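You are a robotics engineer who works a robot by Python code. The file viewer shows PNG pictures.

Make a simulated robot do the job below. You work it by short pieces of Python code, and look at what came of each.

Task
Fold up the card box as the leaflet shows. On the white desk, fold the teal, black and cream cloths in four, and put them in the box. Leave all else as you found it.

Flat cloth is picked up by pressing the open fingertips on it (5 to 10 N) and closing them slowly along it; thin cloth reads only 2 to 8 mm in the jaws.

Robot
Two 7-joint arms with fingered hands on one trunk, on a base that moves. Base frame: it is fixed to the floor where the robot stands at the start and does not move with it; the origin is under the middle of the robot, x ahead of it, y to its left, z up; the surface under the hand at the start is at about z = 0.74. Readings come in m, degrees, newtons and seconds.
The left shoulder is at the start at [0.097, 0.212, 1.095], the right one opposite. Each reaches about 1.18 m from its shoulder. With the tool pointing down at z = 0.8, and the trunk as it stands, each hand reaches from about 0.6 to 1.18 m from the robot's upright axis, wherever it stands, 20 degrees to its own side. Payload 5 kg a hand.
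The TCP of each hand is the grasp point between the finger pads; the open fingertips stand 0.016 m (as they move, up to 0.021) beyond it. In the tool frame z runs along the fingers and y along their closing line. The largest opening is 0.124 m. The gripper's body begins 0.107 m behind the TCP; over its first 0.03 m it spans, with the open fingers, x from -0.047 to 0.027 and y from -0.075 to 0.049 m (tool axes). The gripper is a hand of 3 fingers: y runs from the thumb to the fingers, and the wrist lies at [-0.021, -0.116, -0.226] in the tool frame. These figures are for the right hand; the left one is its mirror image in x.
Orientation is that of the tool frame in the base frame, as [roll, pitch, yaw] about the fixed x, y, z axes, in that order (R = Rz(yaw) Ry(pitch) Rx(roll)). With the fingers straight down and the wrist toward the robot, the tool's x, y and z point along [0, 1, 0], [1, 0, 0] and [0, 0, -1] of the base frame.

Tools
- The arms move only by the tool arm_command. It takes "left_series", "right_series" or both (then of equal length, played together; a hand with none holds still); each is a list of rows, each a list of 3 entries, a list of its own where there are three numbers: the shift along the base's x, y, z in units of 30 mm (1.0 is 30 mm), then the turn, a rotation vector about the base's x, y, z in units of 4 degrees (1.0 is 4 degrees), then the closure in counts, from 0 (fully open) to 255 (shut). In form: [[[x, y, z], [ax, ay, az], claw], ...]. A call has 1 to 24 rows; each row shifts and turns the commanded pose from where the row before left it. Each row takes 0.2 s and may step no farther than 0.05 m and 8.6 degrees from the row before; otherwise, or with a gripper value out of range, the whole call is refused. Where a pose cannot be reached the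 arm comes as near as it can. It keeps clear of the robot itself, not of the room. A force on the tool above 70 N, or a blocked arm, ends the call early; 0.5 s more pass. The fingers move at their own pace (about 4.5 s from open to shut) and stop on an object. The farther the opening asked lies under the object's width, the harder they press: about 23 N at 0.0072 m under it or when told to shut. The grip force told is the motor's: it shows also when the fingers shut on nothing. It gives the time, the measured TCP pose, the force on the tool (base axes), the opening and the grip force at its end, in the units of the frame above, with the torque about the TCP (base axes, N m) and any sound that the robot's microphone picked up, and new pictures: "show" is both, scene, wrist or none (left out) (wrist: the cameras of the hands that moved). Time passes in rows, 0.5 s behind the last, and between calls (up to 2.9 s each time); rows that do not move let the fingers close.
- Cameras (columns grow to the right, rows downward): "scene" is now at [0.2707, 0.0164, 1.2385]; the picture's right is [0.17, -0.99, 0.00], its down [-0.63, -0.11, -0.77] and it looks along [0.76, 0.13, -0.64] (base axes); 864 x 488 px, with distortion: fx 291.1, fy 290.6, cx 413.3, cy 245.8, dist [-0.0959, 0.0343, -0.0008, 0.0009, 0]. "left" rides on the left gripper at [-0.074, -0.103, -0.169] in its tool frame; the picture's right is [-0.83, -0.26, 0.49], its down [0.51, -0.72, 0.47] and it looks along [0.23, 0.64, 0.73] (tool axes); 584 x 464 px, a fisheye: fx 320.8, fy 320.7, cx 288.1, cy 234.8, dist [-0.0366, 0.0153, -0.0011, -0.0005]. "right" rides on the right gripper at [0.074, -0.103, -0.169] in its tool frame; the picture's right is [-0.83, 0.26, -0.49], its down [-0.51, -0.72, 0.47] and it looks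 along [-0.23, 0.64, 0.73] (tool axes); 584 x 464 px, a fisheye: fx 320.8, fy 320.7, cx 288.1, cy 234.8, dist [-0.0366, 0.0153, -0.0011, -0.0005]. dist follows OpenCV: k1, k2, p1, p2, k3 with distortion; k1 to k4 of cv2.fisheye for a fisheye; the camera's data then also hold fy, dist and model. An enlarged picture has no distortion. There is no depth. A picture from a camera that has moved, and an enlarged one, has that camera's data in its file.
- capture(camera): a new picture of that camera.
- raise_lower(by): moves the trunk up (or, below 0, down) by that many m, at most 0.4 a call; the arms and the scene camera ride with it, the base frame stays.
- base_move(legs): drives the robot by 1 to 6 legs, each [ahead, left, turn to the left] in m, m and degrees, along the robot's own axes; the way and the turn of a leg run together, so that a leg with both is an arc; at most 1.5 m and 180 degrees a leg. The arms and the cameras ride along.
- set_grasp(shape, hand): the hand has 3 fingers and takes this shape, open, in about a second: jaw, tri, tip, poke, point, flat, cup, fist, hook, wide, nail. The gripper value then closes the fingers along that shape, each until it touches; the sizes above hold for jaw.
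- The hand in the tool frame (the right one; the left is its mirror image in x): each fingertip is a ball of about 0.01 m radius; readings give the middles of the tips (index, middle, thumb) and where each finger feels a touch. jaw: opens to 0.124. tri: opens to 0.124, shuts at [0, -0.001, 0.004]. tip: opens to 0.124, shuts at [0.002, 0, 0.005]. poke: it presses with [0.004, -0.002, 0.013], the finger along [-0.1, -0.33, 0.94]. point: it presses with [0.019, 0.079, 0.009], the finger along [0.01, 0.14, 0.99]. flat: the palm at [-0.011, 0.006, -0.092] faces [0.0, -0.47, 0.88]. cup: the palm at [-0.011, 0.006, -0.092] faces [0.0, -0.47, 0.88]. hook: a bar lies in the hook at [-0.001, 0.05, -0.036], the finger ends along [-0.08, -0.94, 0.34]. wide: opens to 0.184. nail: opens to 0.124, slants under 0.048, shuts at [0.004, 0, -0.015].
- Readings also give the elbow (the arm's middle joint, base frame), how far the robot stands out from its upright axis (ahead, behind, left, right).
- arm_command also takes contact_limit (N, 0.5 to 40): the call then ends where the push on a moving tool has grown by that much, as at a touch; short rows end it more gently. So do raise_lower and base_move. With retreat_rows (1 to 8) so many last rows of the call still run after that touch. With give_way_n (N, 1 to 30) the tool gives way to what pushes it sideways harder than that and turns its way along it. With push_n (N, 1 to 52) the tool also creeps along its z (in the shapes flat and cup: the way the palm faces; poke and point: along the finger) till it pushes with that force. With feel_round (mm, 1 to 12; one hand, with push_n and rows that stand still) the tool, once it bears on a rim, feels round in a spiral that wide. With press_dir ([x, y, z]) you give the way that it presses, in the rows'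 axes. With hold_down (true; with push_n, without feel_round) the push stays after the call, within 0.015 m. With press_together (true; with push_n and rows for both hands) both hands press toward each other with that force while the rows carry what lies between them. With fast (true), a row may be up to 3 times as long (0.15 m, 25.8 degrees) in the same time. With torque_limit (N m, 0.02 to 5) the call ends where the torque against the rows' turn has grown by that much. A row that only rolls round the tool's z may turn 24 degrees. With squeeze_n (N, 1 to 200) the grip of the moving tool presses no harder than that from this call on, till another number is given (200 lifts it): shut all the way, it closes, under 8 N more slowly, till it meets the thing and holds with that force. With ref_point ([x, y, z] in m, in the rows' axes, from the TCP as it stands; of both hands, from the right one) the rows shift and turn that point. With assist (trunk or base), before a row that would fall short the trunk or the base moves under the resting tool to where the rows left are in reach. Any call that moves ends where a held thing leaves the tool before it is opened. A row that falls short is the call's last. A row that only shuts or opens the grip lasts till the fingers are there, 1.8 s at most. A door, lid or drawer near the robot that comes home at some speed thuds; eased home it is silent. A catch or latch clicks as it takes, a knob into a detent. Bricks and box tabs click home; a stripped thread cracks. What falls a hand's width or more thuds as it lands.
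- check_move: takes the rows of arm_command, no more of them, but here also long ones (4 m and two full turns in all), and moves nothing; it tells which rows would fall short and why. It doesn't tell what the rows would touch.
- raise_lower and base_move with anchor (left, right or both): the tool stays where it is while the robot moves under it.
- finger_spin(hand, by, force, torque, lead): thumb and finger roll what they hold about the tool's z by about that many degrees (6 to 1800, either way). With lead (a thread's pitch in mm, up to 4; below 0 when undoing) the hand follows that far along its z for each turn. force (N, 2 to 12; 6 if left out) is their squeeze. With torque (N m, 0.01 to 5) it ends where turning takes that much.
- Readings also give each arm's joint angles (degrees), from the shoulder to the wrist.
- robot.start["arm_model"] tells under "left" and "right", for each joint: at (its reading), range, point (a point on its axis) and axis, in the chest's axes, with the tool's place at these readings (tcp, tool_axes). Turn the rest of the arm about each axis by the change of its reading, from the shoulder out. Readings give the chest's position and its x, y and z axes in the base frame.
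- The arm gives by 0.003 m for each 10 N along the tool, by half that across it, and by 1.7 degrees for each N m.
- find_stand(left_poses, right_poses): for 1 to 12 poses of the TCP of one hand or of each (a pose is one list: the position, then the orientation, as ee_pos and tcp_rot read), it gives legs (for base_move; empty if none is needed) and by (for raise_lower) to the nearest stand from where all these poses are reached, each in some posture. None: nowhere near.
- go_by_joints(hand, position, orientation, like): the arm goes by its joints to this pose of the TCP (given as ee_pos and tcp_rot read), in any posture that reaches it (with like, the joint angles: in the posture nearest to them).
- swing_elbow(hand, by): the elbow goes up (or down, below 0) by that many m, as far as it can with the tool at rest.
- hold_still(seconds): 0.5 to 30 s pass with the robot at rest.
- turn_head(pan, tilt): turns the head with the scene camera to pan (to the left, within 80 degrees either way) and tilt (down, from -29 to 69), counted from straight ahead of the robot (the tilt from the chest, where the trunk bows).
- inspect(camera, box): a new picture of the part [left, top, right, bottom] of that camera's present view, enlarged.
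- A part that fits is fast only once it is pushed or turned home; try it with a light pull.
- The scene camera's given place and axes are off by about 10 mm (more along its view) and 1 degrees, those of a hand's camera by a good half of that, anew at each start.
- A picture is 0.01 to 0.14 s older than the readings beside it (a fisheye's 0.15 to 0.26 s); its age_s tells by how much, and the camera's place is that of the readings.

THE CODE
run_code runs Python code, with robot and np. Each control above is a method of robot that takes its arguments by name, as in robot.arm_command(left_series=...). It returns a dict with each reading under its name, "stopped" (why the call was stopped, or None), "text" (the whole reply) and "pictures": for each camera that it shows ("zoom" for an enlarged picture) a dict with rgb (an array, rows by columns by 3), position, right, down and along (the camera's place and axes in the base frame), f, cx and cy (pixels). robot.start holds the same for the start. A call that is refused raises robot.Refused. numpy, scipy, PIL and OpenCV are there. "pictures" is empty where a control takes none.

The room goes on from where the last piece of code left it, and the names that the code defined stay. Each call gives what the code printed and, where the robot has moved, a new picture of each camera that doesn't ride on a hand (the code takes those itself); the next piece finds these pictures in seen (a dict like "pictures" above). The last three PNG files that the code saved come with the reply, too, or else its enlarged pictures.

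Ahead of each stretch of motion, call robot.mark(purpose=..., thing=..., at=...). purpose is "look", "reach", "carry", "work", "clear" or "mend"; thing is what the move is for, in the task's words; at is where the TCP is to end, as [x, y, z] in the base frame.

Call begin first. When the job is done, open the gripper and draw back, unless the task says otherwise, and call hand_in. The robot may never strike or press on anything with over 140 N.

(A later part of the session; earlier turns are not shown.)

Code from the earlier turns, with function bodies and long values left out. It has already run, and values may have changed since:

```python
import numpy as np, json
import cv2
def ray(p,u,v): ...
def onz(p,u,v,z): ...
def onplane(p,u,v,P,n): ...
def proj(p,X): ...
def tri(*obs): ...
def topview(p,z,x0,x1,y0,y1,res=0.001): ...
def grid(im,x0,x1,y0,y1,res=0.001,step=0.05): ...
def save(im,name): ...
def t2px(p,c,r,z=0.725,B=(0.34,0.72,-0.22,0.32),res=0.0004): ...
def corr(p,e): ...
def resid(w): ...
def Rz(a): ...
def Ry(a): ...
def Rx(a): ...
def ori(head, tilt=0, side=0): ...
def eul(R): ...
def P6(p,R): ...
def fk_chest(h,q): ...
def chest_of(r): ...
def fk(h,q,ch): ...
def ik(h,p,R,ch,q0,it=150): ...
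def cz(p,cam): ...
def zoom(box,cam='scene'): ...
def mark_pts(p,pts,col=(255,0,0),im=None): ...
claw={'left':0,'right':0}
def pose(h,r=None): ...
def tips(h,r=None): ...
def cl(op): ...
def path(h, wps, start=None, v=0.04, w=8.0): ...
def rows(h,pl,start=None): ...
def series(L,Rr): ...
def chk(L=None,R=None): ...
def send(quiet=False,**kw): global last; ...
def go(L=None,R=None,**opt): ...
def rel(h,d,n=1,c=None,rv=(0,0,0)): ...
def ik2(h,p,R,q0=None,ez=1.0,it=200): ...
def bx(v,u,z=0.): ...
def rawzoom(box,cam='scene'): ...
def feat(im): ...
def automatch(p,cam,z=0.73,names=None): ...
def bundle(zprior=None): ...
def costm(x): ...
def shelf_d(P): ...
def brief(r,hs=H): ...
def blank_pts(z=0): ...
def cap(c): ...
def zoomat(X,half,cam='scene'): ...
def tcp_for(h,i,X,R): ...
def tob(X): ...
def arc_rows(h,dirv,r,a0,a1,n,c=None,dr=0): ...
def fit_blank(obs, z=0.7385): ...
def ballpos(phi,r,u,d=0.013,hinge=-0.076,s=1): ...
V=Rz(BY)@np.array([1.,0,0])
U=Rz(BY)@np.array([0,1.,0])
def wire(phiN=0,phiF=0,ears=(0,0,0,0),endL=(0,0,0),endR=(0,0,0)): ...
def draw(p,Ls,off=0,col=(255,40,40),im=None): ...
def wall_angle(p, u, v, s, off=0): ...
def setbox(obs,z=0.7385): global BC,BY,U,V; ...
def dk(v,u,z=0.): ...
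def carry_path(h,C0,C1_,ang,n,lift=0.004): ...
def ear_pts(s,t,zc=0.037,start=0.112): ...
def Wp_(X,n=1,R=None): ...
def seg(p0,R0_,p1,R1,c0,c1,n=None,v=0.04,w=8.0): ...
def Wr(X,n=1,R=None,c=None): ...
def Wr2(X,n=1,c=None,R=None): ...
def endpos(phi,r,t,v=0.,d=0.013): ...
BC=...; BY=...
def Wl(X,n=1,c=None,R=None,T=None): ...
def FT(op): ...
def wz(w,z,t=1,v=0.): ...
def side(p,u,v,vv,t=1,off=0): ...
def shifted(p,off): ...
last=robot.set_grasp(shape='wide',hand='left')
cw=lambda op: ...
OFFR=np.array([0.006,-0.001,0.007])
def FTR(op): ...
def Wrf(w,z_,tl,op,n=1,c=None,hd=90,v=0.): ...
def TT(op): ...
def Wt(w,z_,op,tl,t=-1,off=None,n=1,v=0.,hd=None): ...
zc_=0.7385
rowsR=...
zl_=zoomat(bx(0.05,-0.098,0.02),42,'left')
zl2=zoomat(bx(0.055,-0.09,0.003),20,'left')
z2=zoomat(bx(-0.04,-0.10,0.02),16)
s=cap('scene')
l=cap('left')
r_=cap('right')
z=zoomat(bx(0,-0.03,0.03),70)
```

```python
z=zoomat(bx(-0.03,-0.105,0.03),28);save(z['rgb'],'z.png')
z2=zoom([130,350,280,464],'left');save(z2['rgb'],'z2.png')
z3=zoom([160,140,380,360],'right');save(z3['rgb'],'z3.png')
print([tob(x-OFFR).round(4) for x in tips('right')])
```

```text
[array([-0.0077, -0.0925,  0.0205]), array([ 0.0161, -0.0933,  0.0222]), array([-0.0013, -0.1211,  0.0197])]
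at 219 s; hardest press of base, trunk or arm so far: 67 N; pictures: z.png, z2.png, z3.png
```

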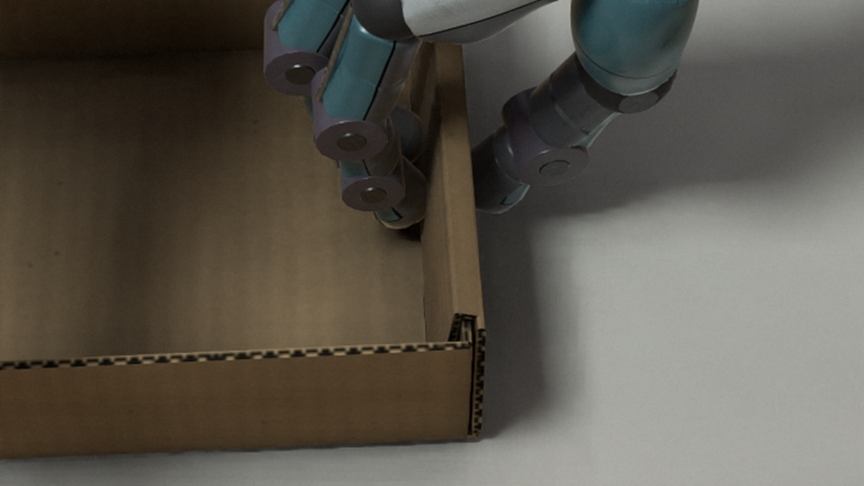

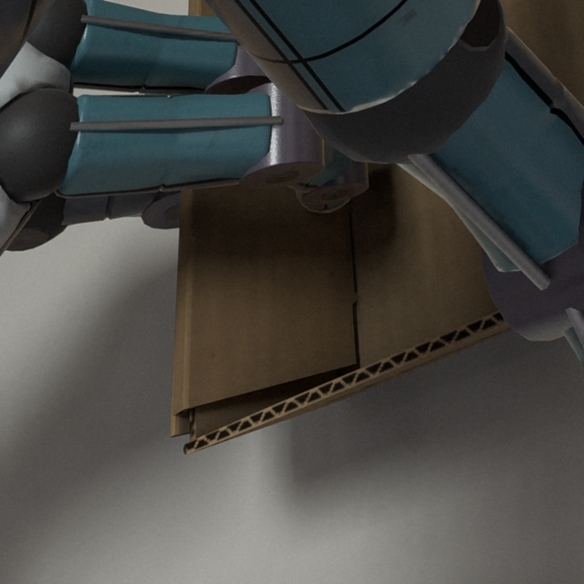

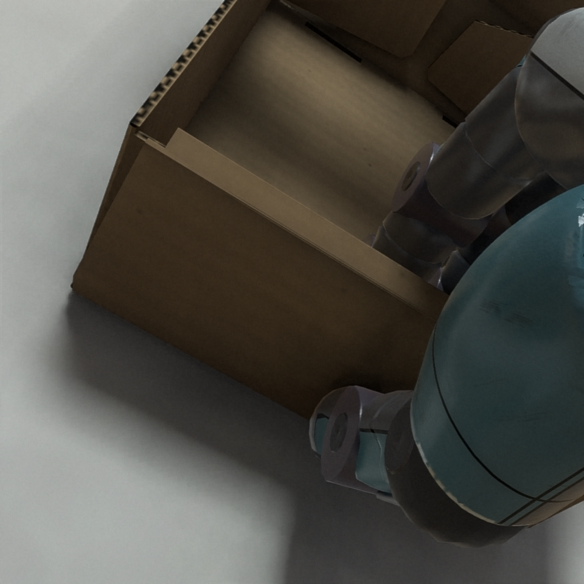

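```python
robot.mark(purpose='work',thing='card box: right inner wall into its slots',at=list(pose('right')[0]))
r=send(right_series=rel('right',[0,0,0.001],3,255,V*6)+rel('right',[0,0,0],2,255),squeeze_n=23)
print(r['right_fingertips'],r['right_touch'])
z=zoomat(bx(-0.03,-0.105,0.03),28);save(z['rgb'],'z.png')
z2=zoom([130,350,280,464],'left');save(z2['rgb'],'z2.png')
```

```text
t 220.1 stopped: None
right [0.5013, 0.0528, 0.7688] [164.9, 0.3, -177.0] F [0.1, -0.4, -0.8] op 0.0145 g 22.6 elb [0.2811, -0.387, 1.203] q [112.7, 35.0, -121.5, 86.6, -20.3, 32.3, 84.5]
   left_mean force : [0.04, -0.01, 0.2]
   right_mean force : [0.14, -0.29, -0.41]
   right_touch : [[0.0092, 0.0071, 0.0027], [-0.0158, 0.0084, 0.0018], [0.0013, -0.0021, 0.0027]]
[[0.0092, 0.0139, 0.0038], [-0.0152, 0.0156, 0.0026], [0.0012, -0.01, 0.0008]] [[0.0092, 0.0071, 0.0027], [-0.0158, 0.0084, 0.0018], [0.0013, -0.0021, 0.0027]]
at 220 s; hardest press of base, trunk or arm so far: 67 N; pictures: scene, z.png, z2.png
```

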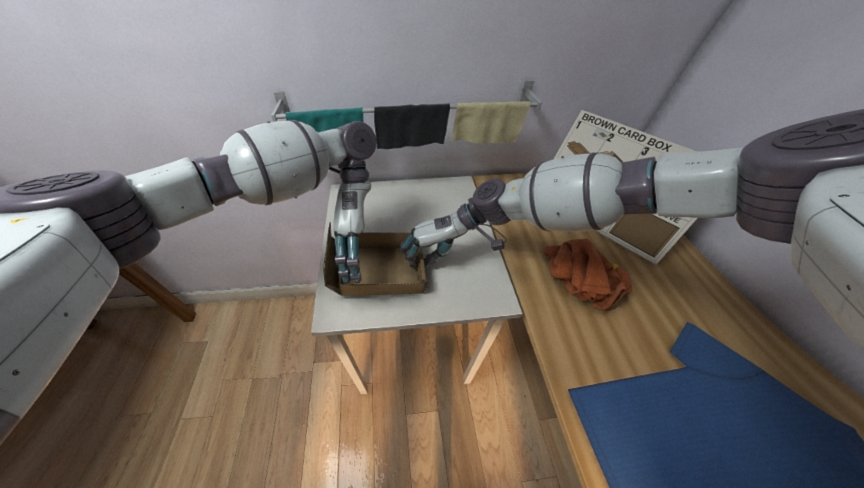

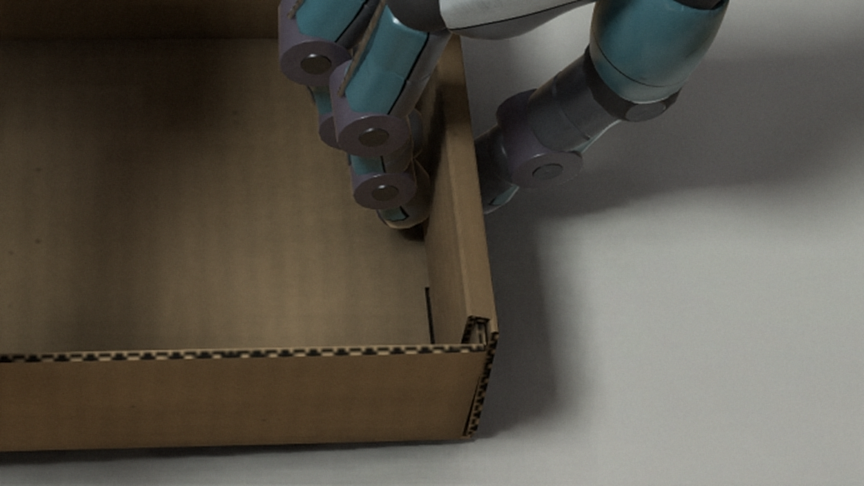

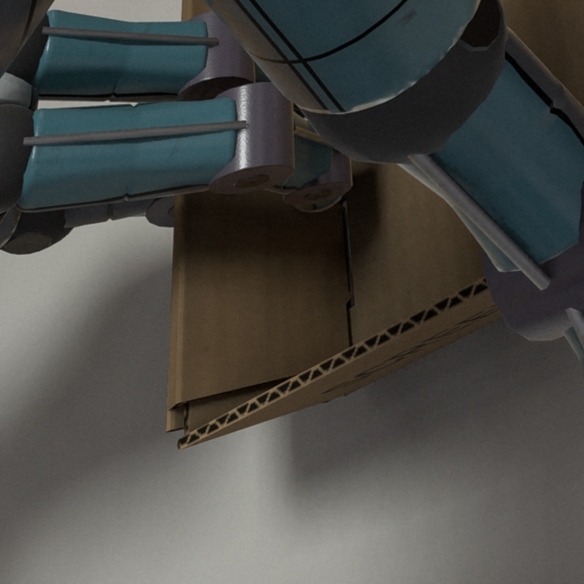

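```python
robot.mark(purpose='work',thing='card box: right inner wall into its slots',at=list(pose('right')[0]))
r=send(right_series=rel('right',[0,0,-0.002],6,255,-V*15)+rel('right',[0,0,0],2,255))
print(r['right_fingertips'],r['right_touch']);print([l for l in r['text'].split('\n') if 'sound' in l.lower() or 'click' in l.lower()])
z=zoomat(bx(-0.03,-0.105,0.03),28);save(z['rgb'],'z.png')
z2=zoom([130,350,280,464],'left');save(z2['rgb'],'z2.png')
```

```text
t 221.8 stopped: None
right [0.5014, 0.052, 0.7671] [180.0, 0.3, -177.2] F [-0.1, -0.4, 0.0] op 0.0137 g 23.2 elb [0.316, -0.3189, 1.2861] q [124.7, 25.1, -136.6, 89.1, -25.5, 26.0, 98.9]
   left_mean force : [0.12, -0.14, 0.12]
   right_mean force : [0.09, -0.33, -0.1]
   right_touch : [[0.0095, 0.0062, 0.0034], [-0.0151, 0.0071, 0.0026], [0.0011, -0.0029, 0.0023]]
[[0.0088, 0.0135, 0.0024], [-0.0143, 0.014, 0.0034], [0.0011, -0.0111, 0.0017]] [[0.0095, 0.0062, 0.0034], [-0.0151, 0.0071, 0.0026], [0.0011, -0.0029, 0.0023]]
[]
at 222 s; hardest press of base, trunk or arm so far: 67 N; pictures: scene, z.png, z2.png
```

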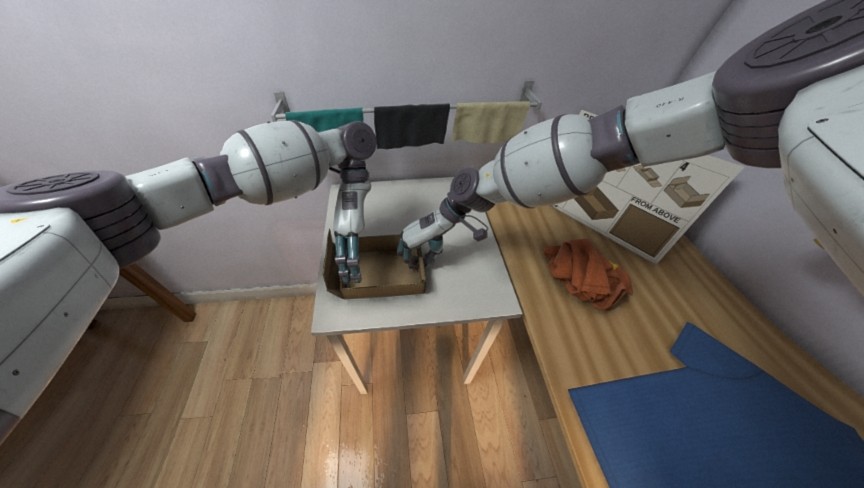

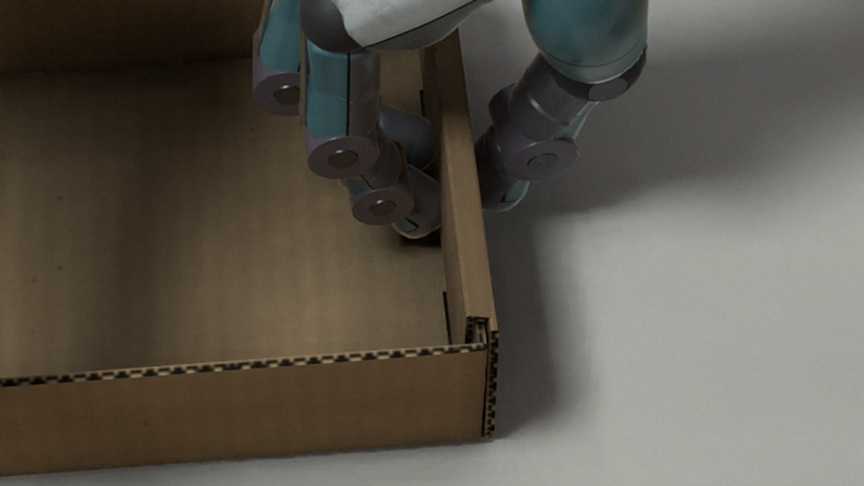

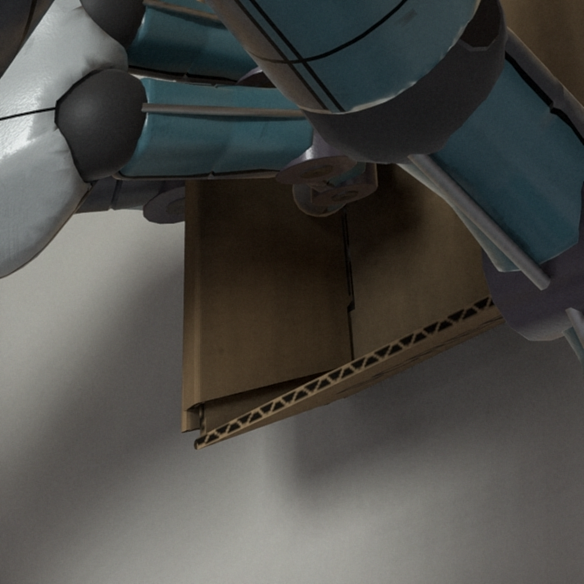

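```python
robot.mark(purpose='work',thing='card box: right inner wall into its slots',at=list(pose('right')[0]-[0,0,0.004]))
r=send(right_series=rel('right',[0,0,0],3,255)+rel('right',[0,0,0],5,255,-V*8)+rel('right',[0,0,0],2,255),push_n=18,press_dir=[0,0,-1])
print(r['right_fingertips'],r['right_touch']);print([l for l in r['text'].split('\n') if 'sound' in l.lower() or 'click' in l.lower()])
z=zoomat(bx(-0.03,-0.105,0.03),28);save(z['rgb'],'z.png')
z2=zoom([130,350,280,464],'left');save(z2['rgb'],'z2.png')
```

```text
t 223.9 stopped: None
right [0.5011, 0.0538, 0.7646] [-172.7, 0.7, -177.2] F [-0.9, -1.2, 18.1] op 0.0115 g 23.0 elb [0.329, -0.2681, 1.3209] q [129.1, 18.4, -143.4, 89.4, -26.5, 23.7, 105.3]
   left_mean force : [0.16, 0.06, 0.17]
   right_mean force : [-0.8, -1.84, 18.05]
   right_touch : [[0.0079, 0.005, 0.0035], [-0.0148, 0.0061, 0.0037], [0.0009, -0.0039, 0.001]]
   heard : click, click
[[0.0096, 0.0122, 0.0036], [-0.0148, 0.0128, 0.0026], [0.0006, -0.0128, 0.0026]] [[0.0079, 0.005, 0.0035], [-0.0148, 0.0061, 0.0037], [0.0009, -0.0039, 0.001]]
['heard: click, click']
at 224 s; hardest press of base, trunk or arm so far: 67 N; pictures: scene, z.png, z2.png
```

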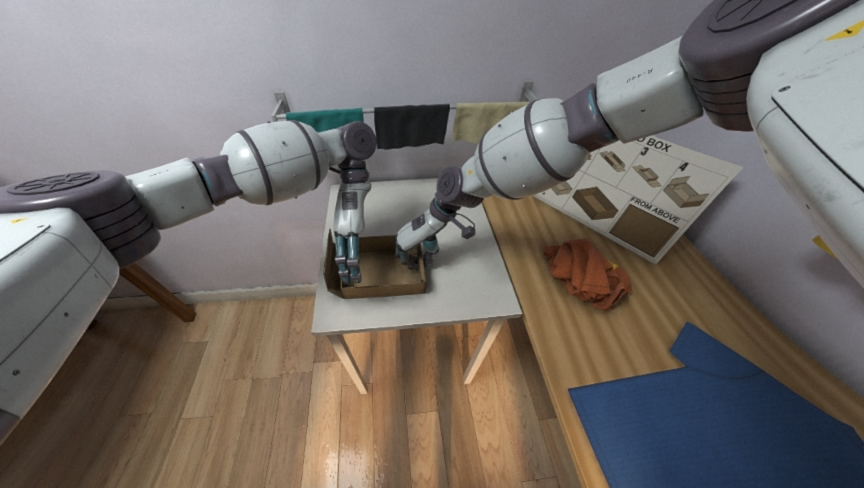

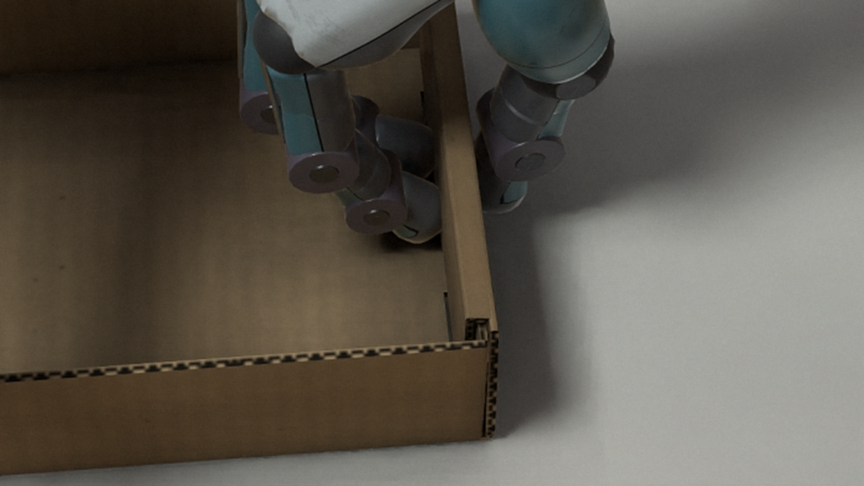

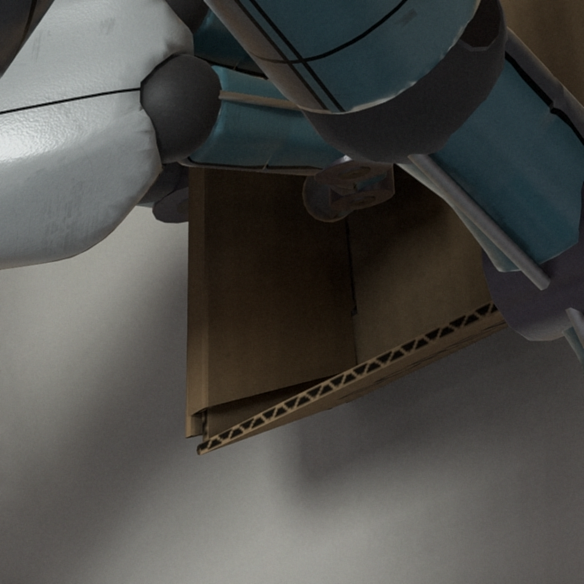

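```python
p,R=pose('right')
robot.mark(purpose='work',thing='card box: hold its floor down',at=list(p+[0,0.004,0.0]))
r=send(right_series=rel('right',[0,0,0.008],1,255)+rel('right',[0,0,0.002],1,cl(0.03))+rel('right',[0,0.002,0.002],2,cl(0.046))+rel('right',[0,0.002,0.0],2,cl(0.046)))
print([tob(x-OFFR).round(4) for x in tips('right')])
z=zoomat(bx(-0.03,-0.105,0.03),28);save(z['rgb'],'z.png')
z2=zoom([130,350,280,464],'left');save(z2['rgb'],'z2.png')
```

```text
t 225.6 stopped: None
right [0.5018, 0.0568, 0.7689] [-172.0, 0.5, -177.1] F [-0.1, -0.2, 0.1] op 0.0443 g 0.1 elb [0.3261, -0.2841, 1.309] q [127.5, 20.5, -138.9, 89.7, -37.7, 26.0, 114.3]
[array([-0.0083, -0.074 ,  0.0138]), array([ 0.0159, -0.0743,  0.014 ]), array([ 0.0006, -0.1399,  0.0244])]
at 226 s; hardest press of base, trunk or arm so far: 67 N; pictures: scene, z.png, z2.png
```

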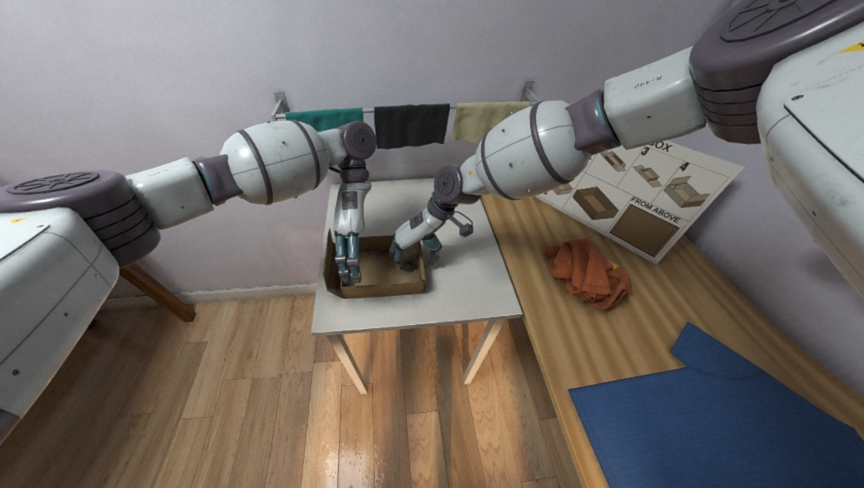

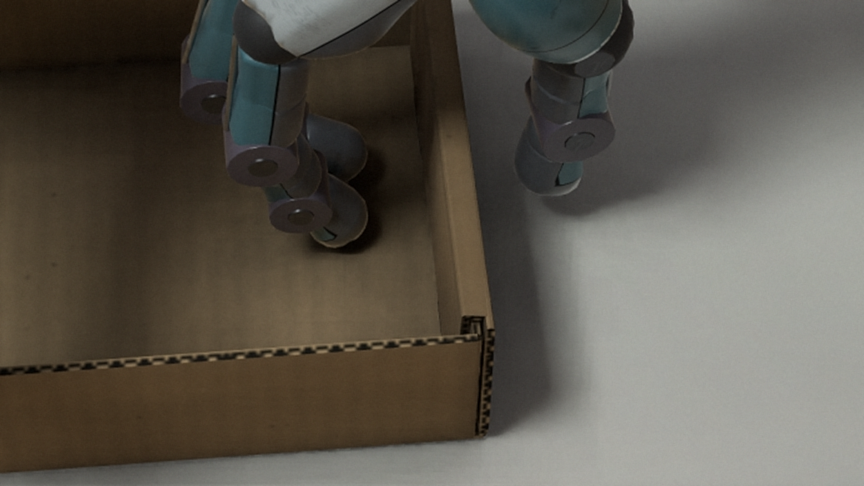

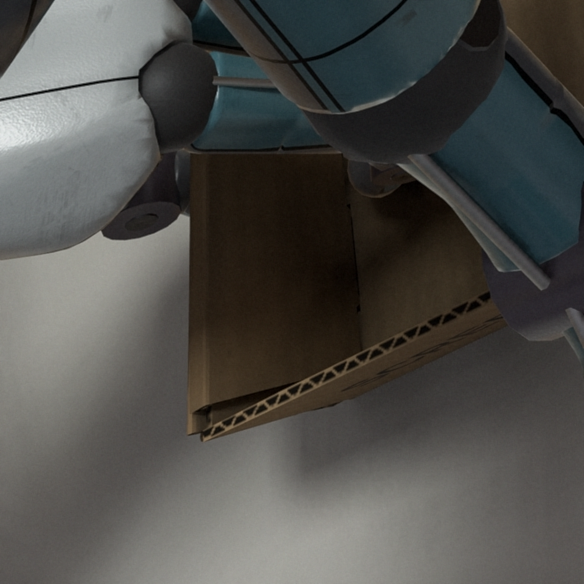

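```python
r=send(right_series=rel('right',[0,0,-0.002],1)+rel('right',[0,0,0],4),push_n=13,press_dir=[0,0,-1],hold_down=True)
print([tob(x-OFFR).round(4) for x in tips('right')])
zb=zoomat(bx(0,0.0,0.03),50);save(zb['rgb'],'z.png')
l=cap('left');r_=cap('right')
zl=zoom([200,140,440,400],'left');save(zl['rgb'],'z2.png')
zr=zoom([170,40,430,300],'right');save(zr['rgb'],'z3.png')
```

```text
t 226.9 stopped: None
right [0.5013, 0.0584, 0.7662] [-172.8, 0.3, -177.2] F [-1.6, -0.5, 13.8] op 0.046 g 0.1 elb [0.326, -0.2869, 1.301] q [126.5, 21.0, -138.1, 89.1, -37.3, 26.4, 113.4]
   left_mean force : [-0.05, -0.01, 0.23]
   right_mean force : [-1.26, 0.49, 13.02]
   right_still pressing with : 13
   right_touch : [[0.0138, 0.0316, 0.0166], None, None]
[array([-0.0078, -0.074 ,  0.0126]), array([ 0.0156, -0.0725,  0.0117]), array([ 0.0002, -0.1383,  0.0213])]
at 227 s; hardest press of base, trunk or arm so far: 67 N; pictures: scene, z.png, z2.png, z3.png
```

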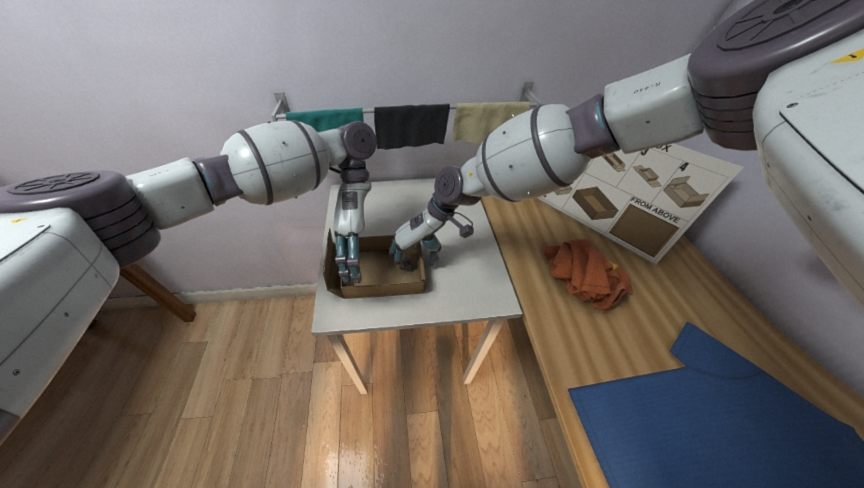

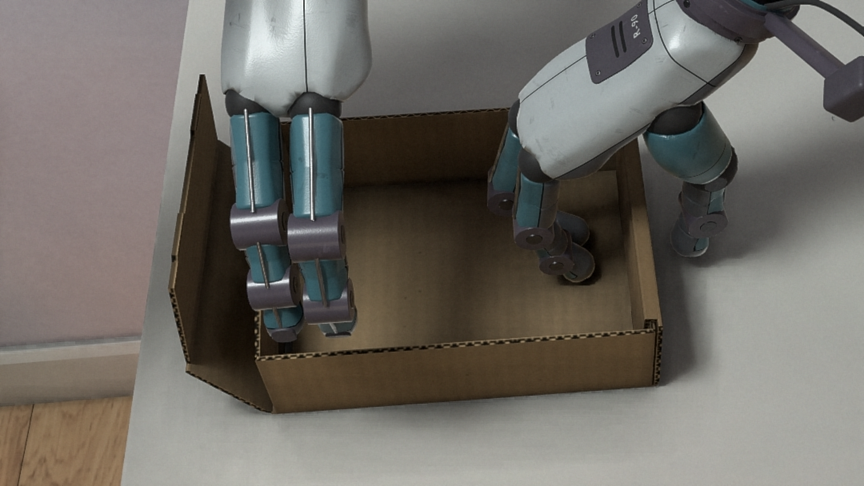

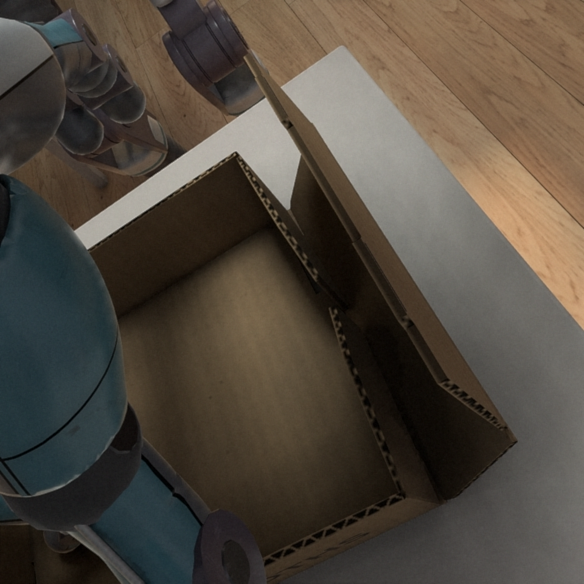

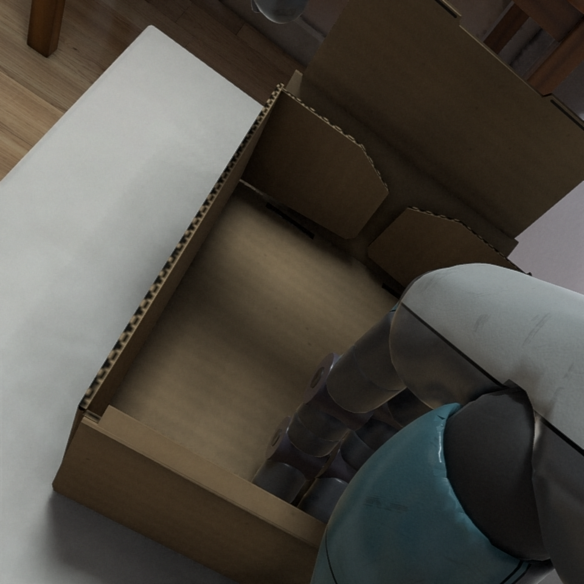

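```python
setbox([(zb,275,412,(-0.0775,0.101)),(zb,654,386,(-0.0775,-0.101)),(zl,440,502,(0.0775,0.101))],z=0.7375)
BC[2]=0.7385;print(BC,BY)
W=wire(90,90,(90,90,90,90),(50,30,20),(90,90,90))
save(draw(zb,W),'z.png');save(draw(zl,W),'z2.png')
print('near side: outer top',side(zb,187,371,-0.076),'tip',side(zb,170,290,-0.0708))
print('far side: outer top',side(zl,517,442,0.076),'tip',side(zl,441,382,0.0708),' near tip',side(zl,247,55,-0.0708))
print('ear tips',[tob(onz(zl,u,v,0.7385+0.057)).round(4) for u,v in((236,153),(402,497),(297,247),(370,412))])
```

```text
fit [0.4841 0.1537] 6.086225240819003 res mm [2.5 2.8 2.3]
[0.4841 0.1537 0.7385] 6.086225240819003
near side: outer top [-0.0341  0.0478] tip [-0.0282  0.1112]
far side: outer top [-0.0368  0.0288] tip [-0.0287  0.1031]  near tip [-0.0318  0.1108]
ear tips [array([-0.0818,  0.1039,  0.057 ]), array([0.0807, 0.101 , 0.057 ]), array([-0.0174,  0.1086,  0.057 ]), array([0.054 , 0.1042, 0.057 ])]
at 227 s; hardest press of base, trunk or arm so far: 67 N; pictures: z.png, z2.png
```

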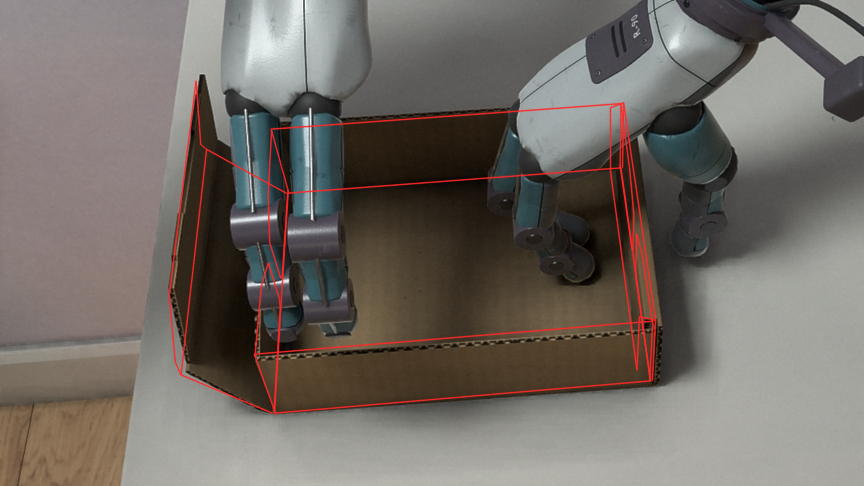

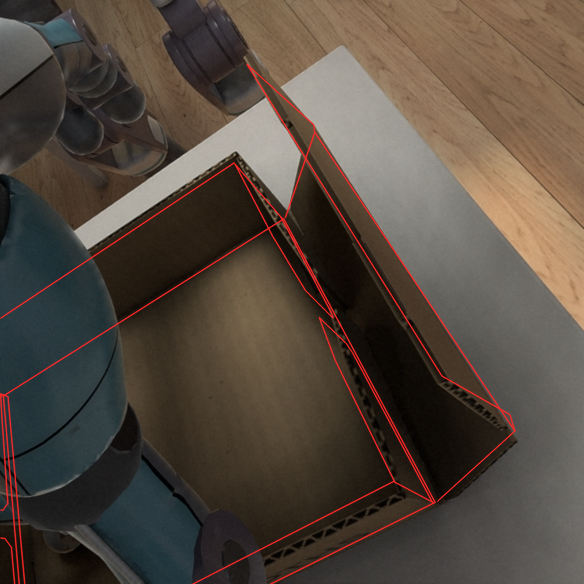

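```python
BY=5.5;V=Rz(BY)@np.array([1.,0,0]);U=Rz(BY)@np.array([0,1.,0])
def Wlf(w,z_,tl,op,n=1,c=None,hd=-90,v=0.):
    R=ori(BY+hd,tl);return (wz(w,z_,1,v)-R@FT(op),R,cl(op) if c is None else c,n)
A=[(bx(0,0.075,0.135),ori(BY-172,0),cl(0.09),2),(bx(0,0.115,0.152),ori(BY-148,3),cl(0.05),3),(bx(0,0.165,0.145),ori(BY-118,14),cl(0.05),4),Wlf(-0.064,0.115,30,0.05,3,hd=-98),Wlf(-0.060,0.096,38,0.05,2)]
B=[Wlf(w,z_,tl,0.05,2) for w,z_,tl in((-0.045,0.099,38),(-0.027,0.103,37),(0,0.105,35),(0.024,0.102,31),(0.039,0.090,25),(0.047,0.075,19))]
print(len(path('left',A)))
chk(path('left',A),None)
```

```text
15
15 rows: every row is in reach
left fingertips at the last pose, as now bent (base frame): [[0.462, 0.277, 0.894], [0.486, 0.279, 0.893], [0.454, 0.438, 0.769]]
at 227 s; hardest press of base, trunk or arm so far: 67 N; pictures: scene
```

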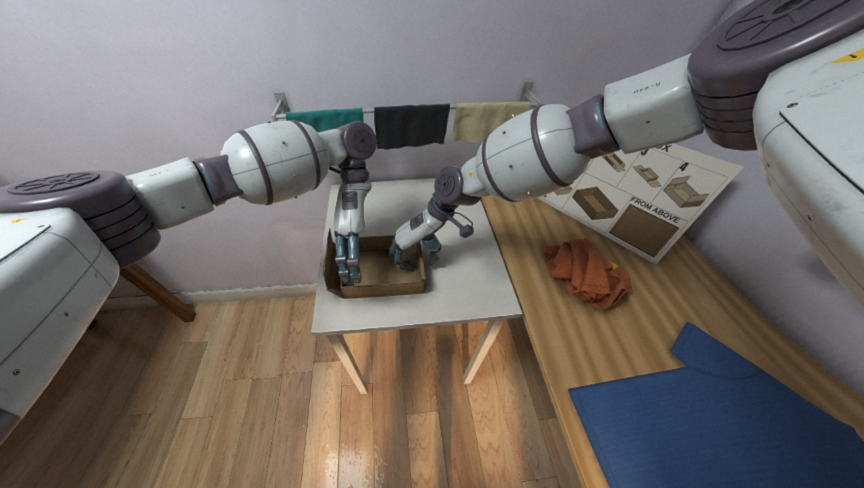

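```python
robot.mark(purpose='reach',thing='card box: left end flap',at=list(A[-1][0]))
r=robot.set_grasp(shape='jaw',hand='left');last=r;claw['left']=0
r=go(path('left',A),None)
print([np.round([0.1025-tob(x)[1],tob(x)[2],tob(x)[0]],4) for x in tips('left')],r.get('right_still pressing with'))
zb=zoomat(bx(0,0.09,0.05),45);save(draw(zb,wire(90,90,(90,90,90,90),(53,30,20),(90,90,90))),'z.png')
save(np.hstack([cap('left')['rgb'],cap('right')['rgb']]),'lr.png')
```

```text
t 231.3 stopped: None
left [0.4623, 0.345, 0.8173] [141.8, 0.3, 5.5] F [-0.8, 0.5, 0.9] op 0.0506 g 0.1 elb [0.0598, 0.689, 1.0681] q [68.8, 61.1, -62.6, 83.6, 152.4, -61.7, -101.9]
   right_still pressing with : 13
   right_touch : [[0.0144, 0.0344, 0.0166], None, None]
[array([-0.0606,  0.0962, -0.011 ]), array([-0.0593,  0.0961,  0.0117]), array([-0.1167,  0.054 , -0.0029])] 13
at 231 s; hardest press of base, trunk or arm so far: 67 N; pictures: scene, z.png, lr.png
```

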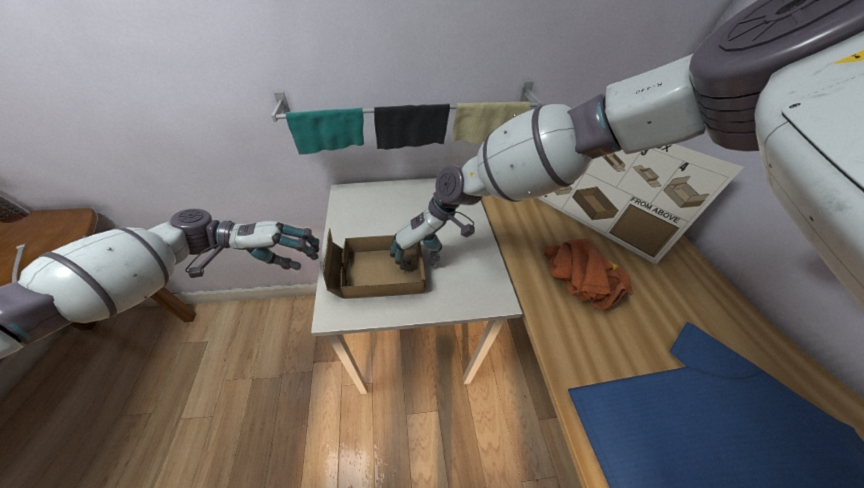

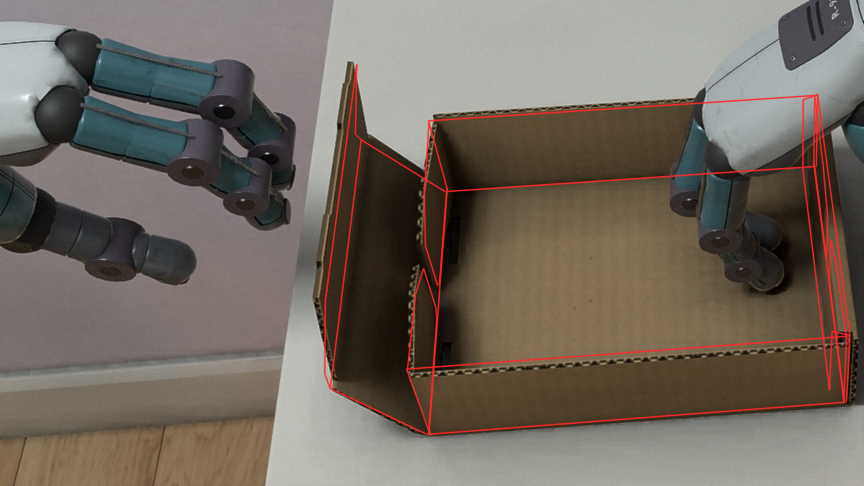

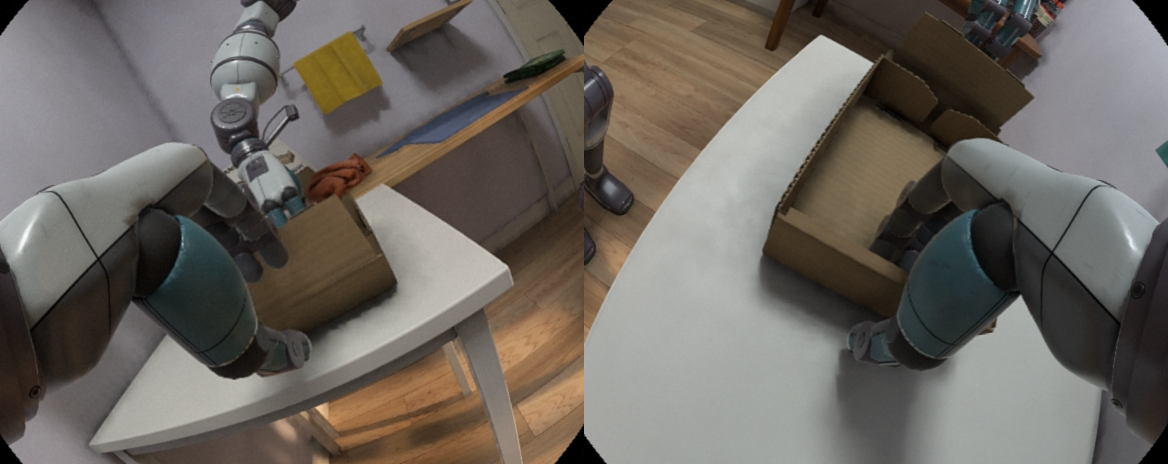

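```python
zc=zoom([275,95,455,170]);save(zc['rgb'],'cl.png')
robot.mark(purpose='work',thing='card box: left end wall up and inner wall over',at=list(B[3][0]))
r=go(path('left',B[:4]),None)
def wtips(h='left',t=1): return [np.round([0.1025-t*tob(x)[1],tob(x)[2],tob(x)[0]],4) for x in tips(h)]
print(wtips(),r['right_force'])
zb=zoomat(bx(0,0.08,0.05),40);save(draw(zb,wire(90,90,(90,90,90,90),(90,30,15),(90,90,90))),'z.png')
save(np.hstack([cap('left')['rgb'],cap('right')['rgb']]),'lr.png')
```

```text
t 234.1 stopped: None
left [0.47, 0.2631, 0.8259] [148.7, -0.3, 5.5] F [-0.7, 0.7, 1.1] op 0.0496 g 0.2 elb [0.081, 0.67, 1.05] q [69.3, 57.1, -59.7, 91.9, 136.1, -53.0, -86.6]
   left_touch : [[-0.0129, 0.037, 0.0171], None, None]
   right_still pressing with : 13
   right_touch : [[0.0135, 0.0337, 0.0162], None, None]
[array([ 0.0248,  0.1006, -0.0119]), array([0.0249, 0.1011, 0.0114]), array([-0.0372,  0.066 , -0.0028])] [-1.1, -4.0, 12.5]
at 234 s; hardest press of base, trunk or arm so far: 67 N; pictures: scene, cl.png, z.png, lr.png
```

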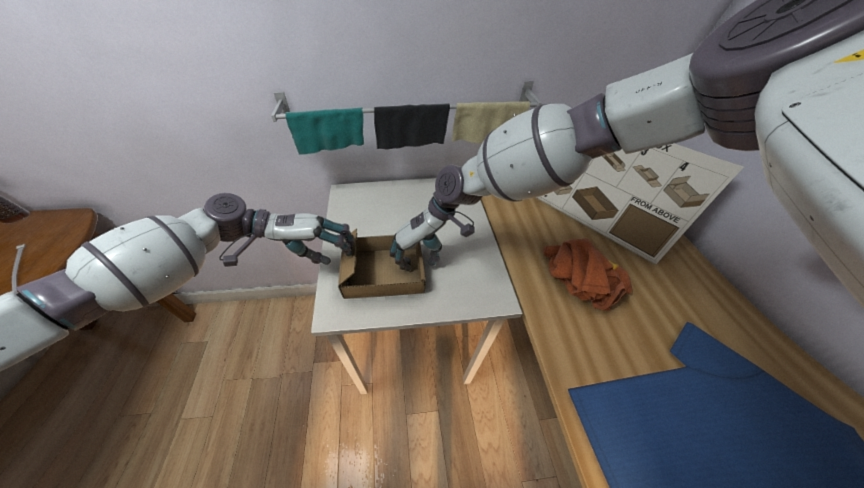

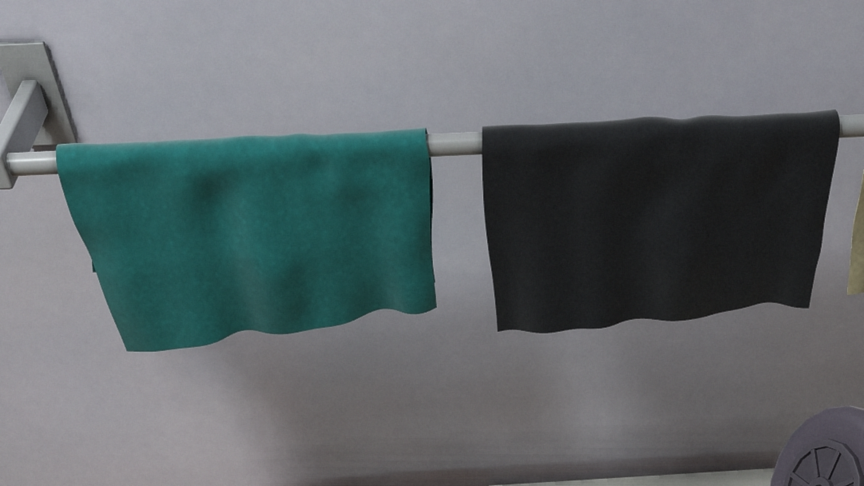

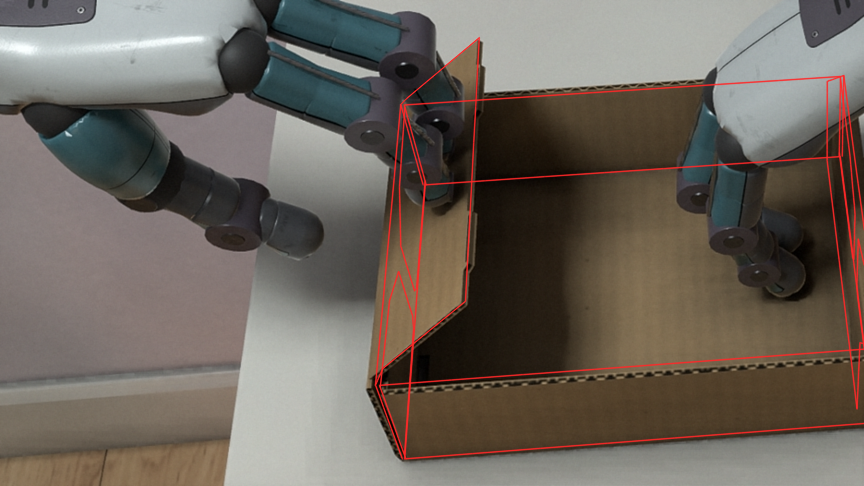

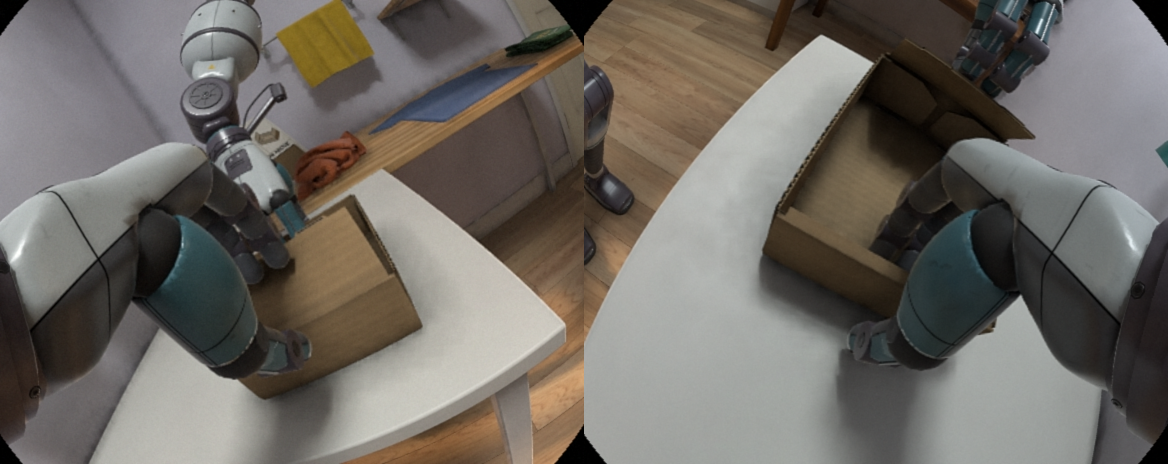

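```python
PIN2=[(-0.0165,0.049,0.046,14),(-0.015,0.044,0.044,8),(-0.0145,0.039,0.041,3),(-0.0145,0.035,0.036,-1),(-0.0145,0.031,0.030,-4),(-0.0145,0.026,0.025,-5)]
C=B[4:]+[Wt(*q,t=1,n=2) for q in PIN2]
robot.mark(purpose='work',thing='card box: left inner wall over and down',at=list(C[-1][0]))
r=go(path('left',C),None,squeeze_n=20)
print(wtips(),r['right_force'])
zb=zoomat(bx(-0.02,0.09,0.03),30);save(draw(zb,wire(90,90,(90,90,90,90),(90,90,72),(90,90,90))),'z.png')
zr=zoom([250,40,430,220],'right');save(zr['rgb'],'z3.png')
zl=zoom([230,170,450,390],'left');save(zl['rgb'],'z2.png')
```

```text
t 238.1 stopped: stopped in row 16 (left hand): the held thing left the tool; the commanded pose is now the measured one
left [0.4761, 0.2452, 0.7677] [-174.9, 0.3, 5.6] F [-0.1, -1.1, 1.8] op 0.0283 g 6.0 elb [0.1696, 0.632, 1.0989] q [88.9, 50.5, -81.9, 96.5, 94.6, -55.2, -47.2]
   left_touch : [[-0.0074, 0.0159, 0.0093], [0.0154, 0.0163, 0.0096], [-0.0013, -0.0125, 0.0014]]
   right_still pressing with : 13
   right_touch : [[0.0137, 0.0342, 0.016], None, None]
   stopped in row 16 (left hand) : the held thing left the tool; the commanded pose is now the measured one
[array([ 0.0322,  0.0224, -0.0087]), array([0.0342, 0.0224, 0.0164]), array([-0.0128,  0.0282,  0.0009])] [-0.7, -3.2, 11.9]
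at 238 s; hardest press of base, trunk or arm so far: 67 N; pictures: scene, z.png, z3.png, z2.png
```

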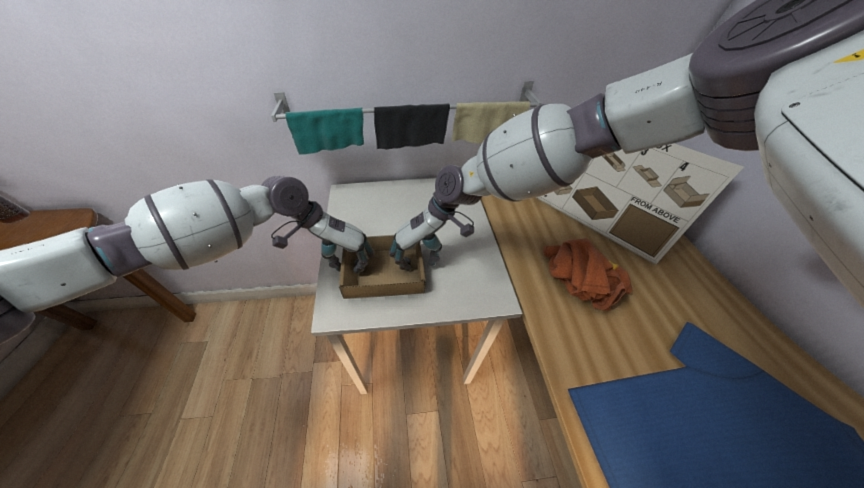

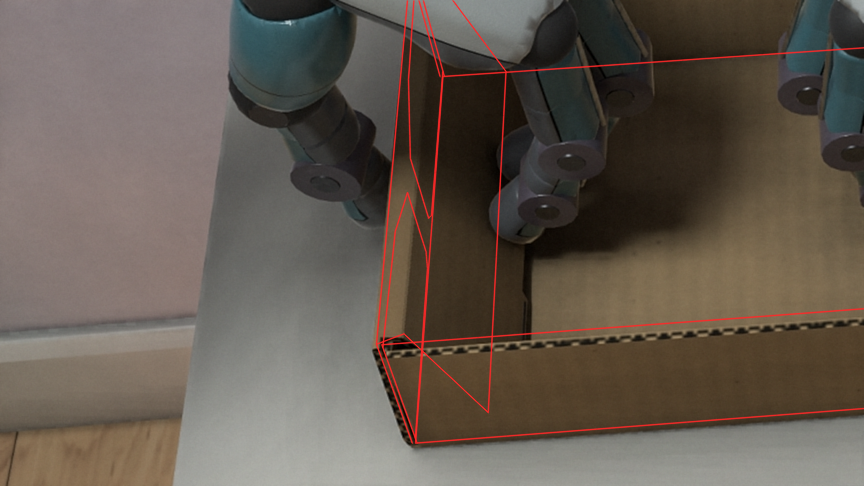

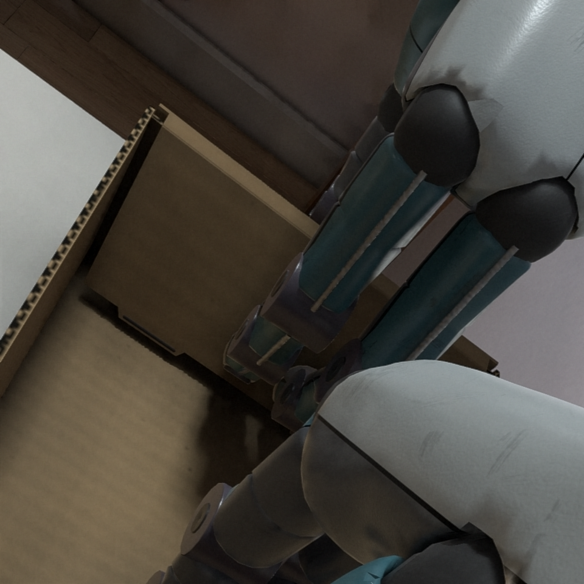

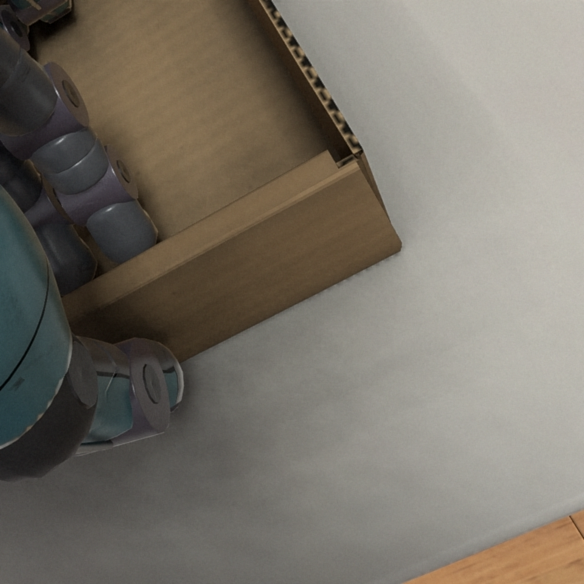

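```python
p,R=pose('left')
robot.mark(purpose='work',thing='card box: left inner wall against the ears',at=list(p+[0,0.008,-0.003]))
r=send(left_series=rel('left',U*0.006+[0,0,-0.004],4,255,-V*5)+rel('left',U*0.003+[0,0,0.0],4,255,-V*7)+rel('left',[0,0,0],2,255),squeeze_n=22)
print(wtips(),r['right_force'])
zb=zoomat(bx(-0.02,0.09,0.03),30);save(draw(zb,wire(90,90,(90,90,90,90),(90,90,90),(90,90,90))),'z.png')
zr=zoom([250,40,430,220],'right');save(zr['rgb'],'z3.png')
```

```text
t 240.4 stopped: None
left [0.4753, 0.2534, 0.7652] [173.3, 0.1, 5.4] F [-0.2, -4.4, 5.2] op 0.0204 g 22.5 elb [0.1361, 0.6492, 1.0791] q [82.1, 53.5, -75.5, 94.3, 107.5, -50.7, -61.8]
   left_mean force : [-0.28, -4.26, 5.25]
   left_touch : [[-0.0075, 0.0136, 0.0056], [0.0152, 0.0135, 0.0069], [-0.0011, -0.0071, 0.0028]]
   right_mean force : [-0.45, -1.72, 13.66]
   right_still pressing with : 13
   right_touch : [[0.0143, 0.035, 0.0166], None, None]
[array([ 0.0233,  0.0235, -0.0073]), array([0.024 , 0.0237, 0.0156]), array([-0.0118,  0.0233,  0.0014])] [-0.6, -1.4, 13.9]
at 240 s; hardest press of base, trunk or arm so far: 67 N; pictures: scene, z.png, z3.png
```

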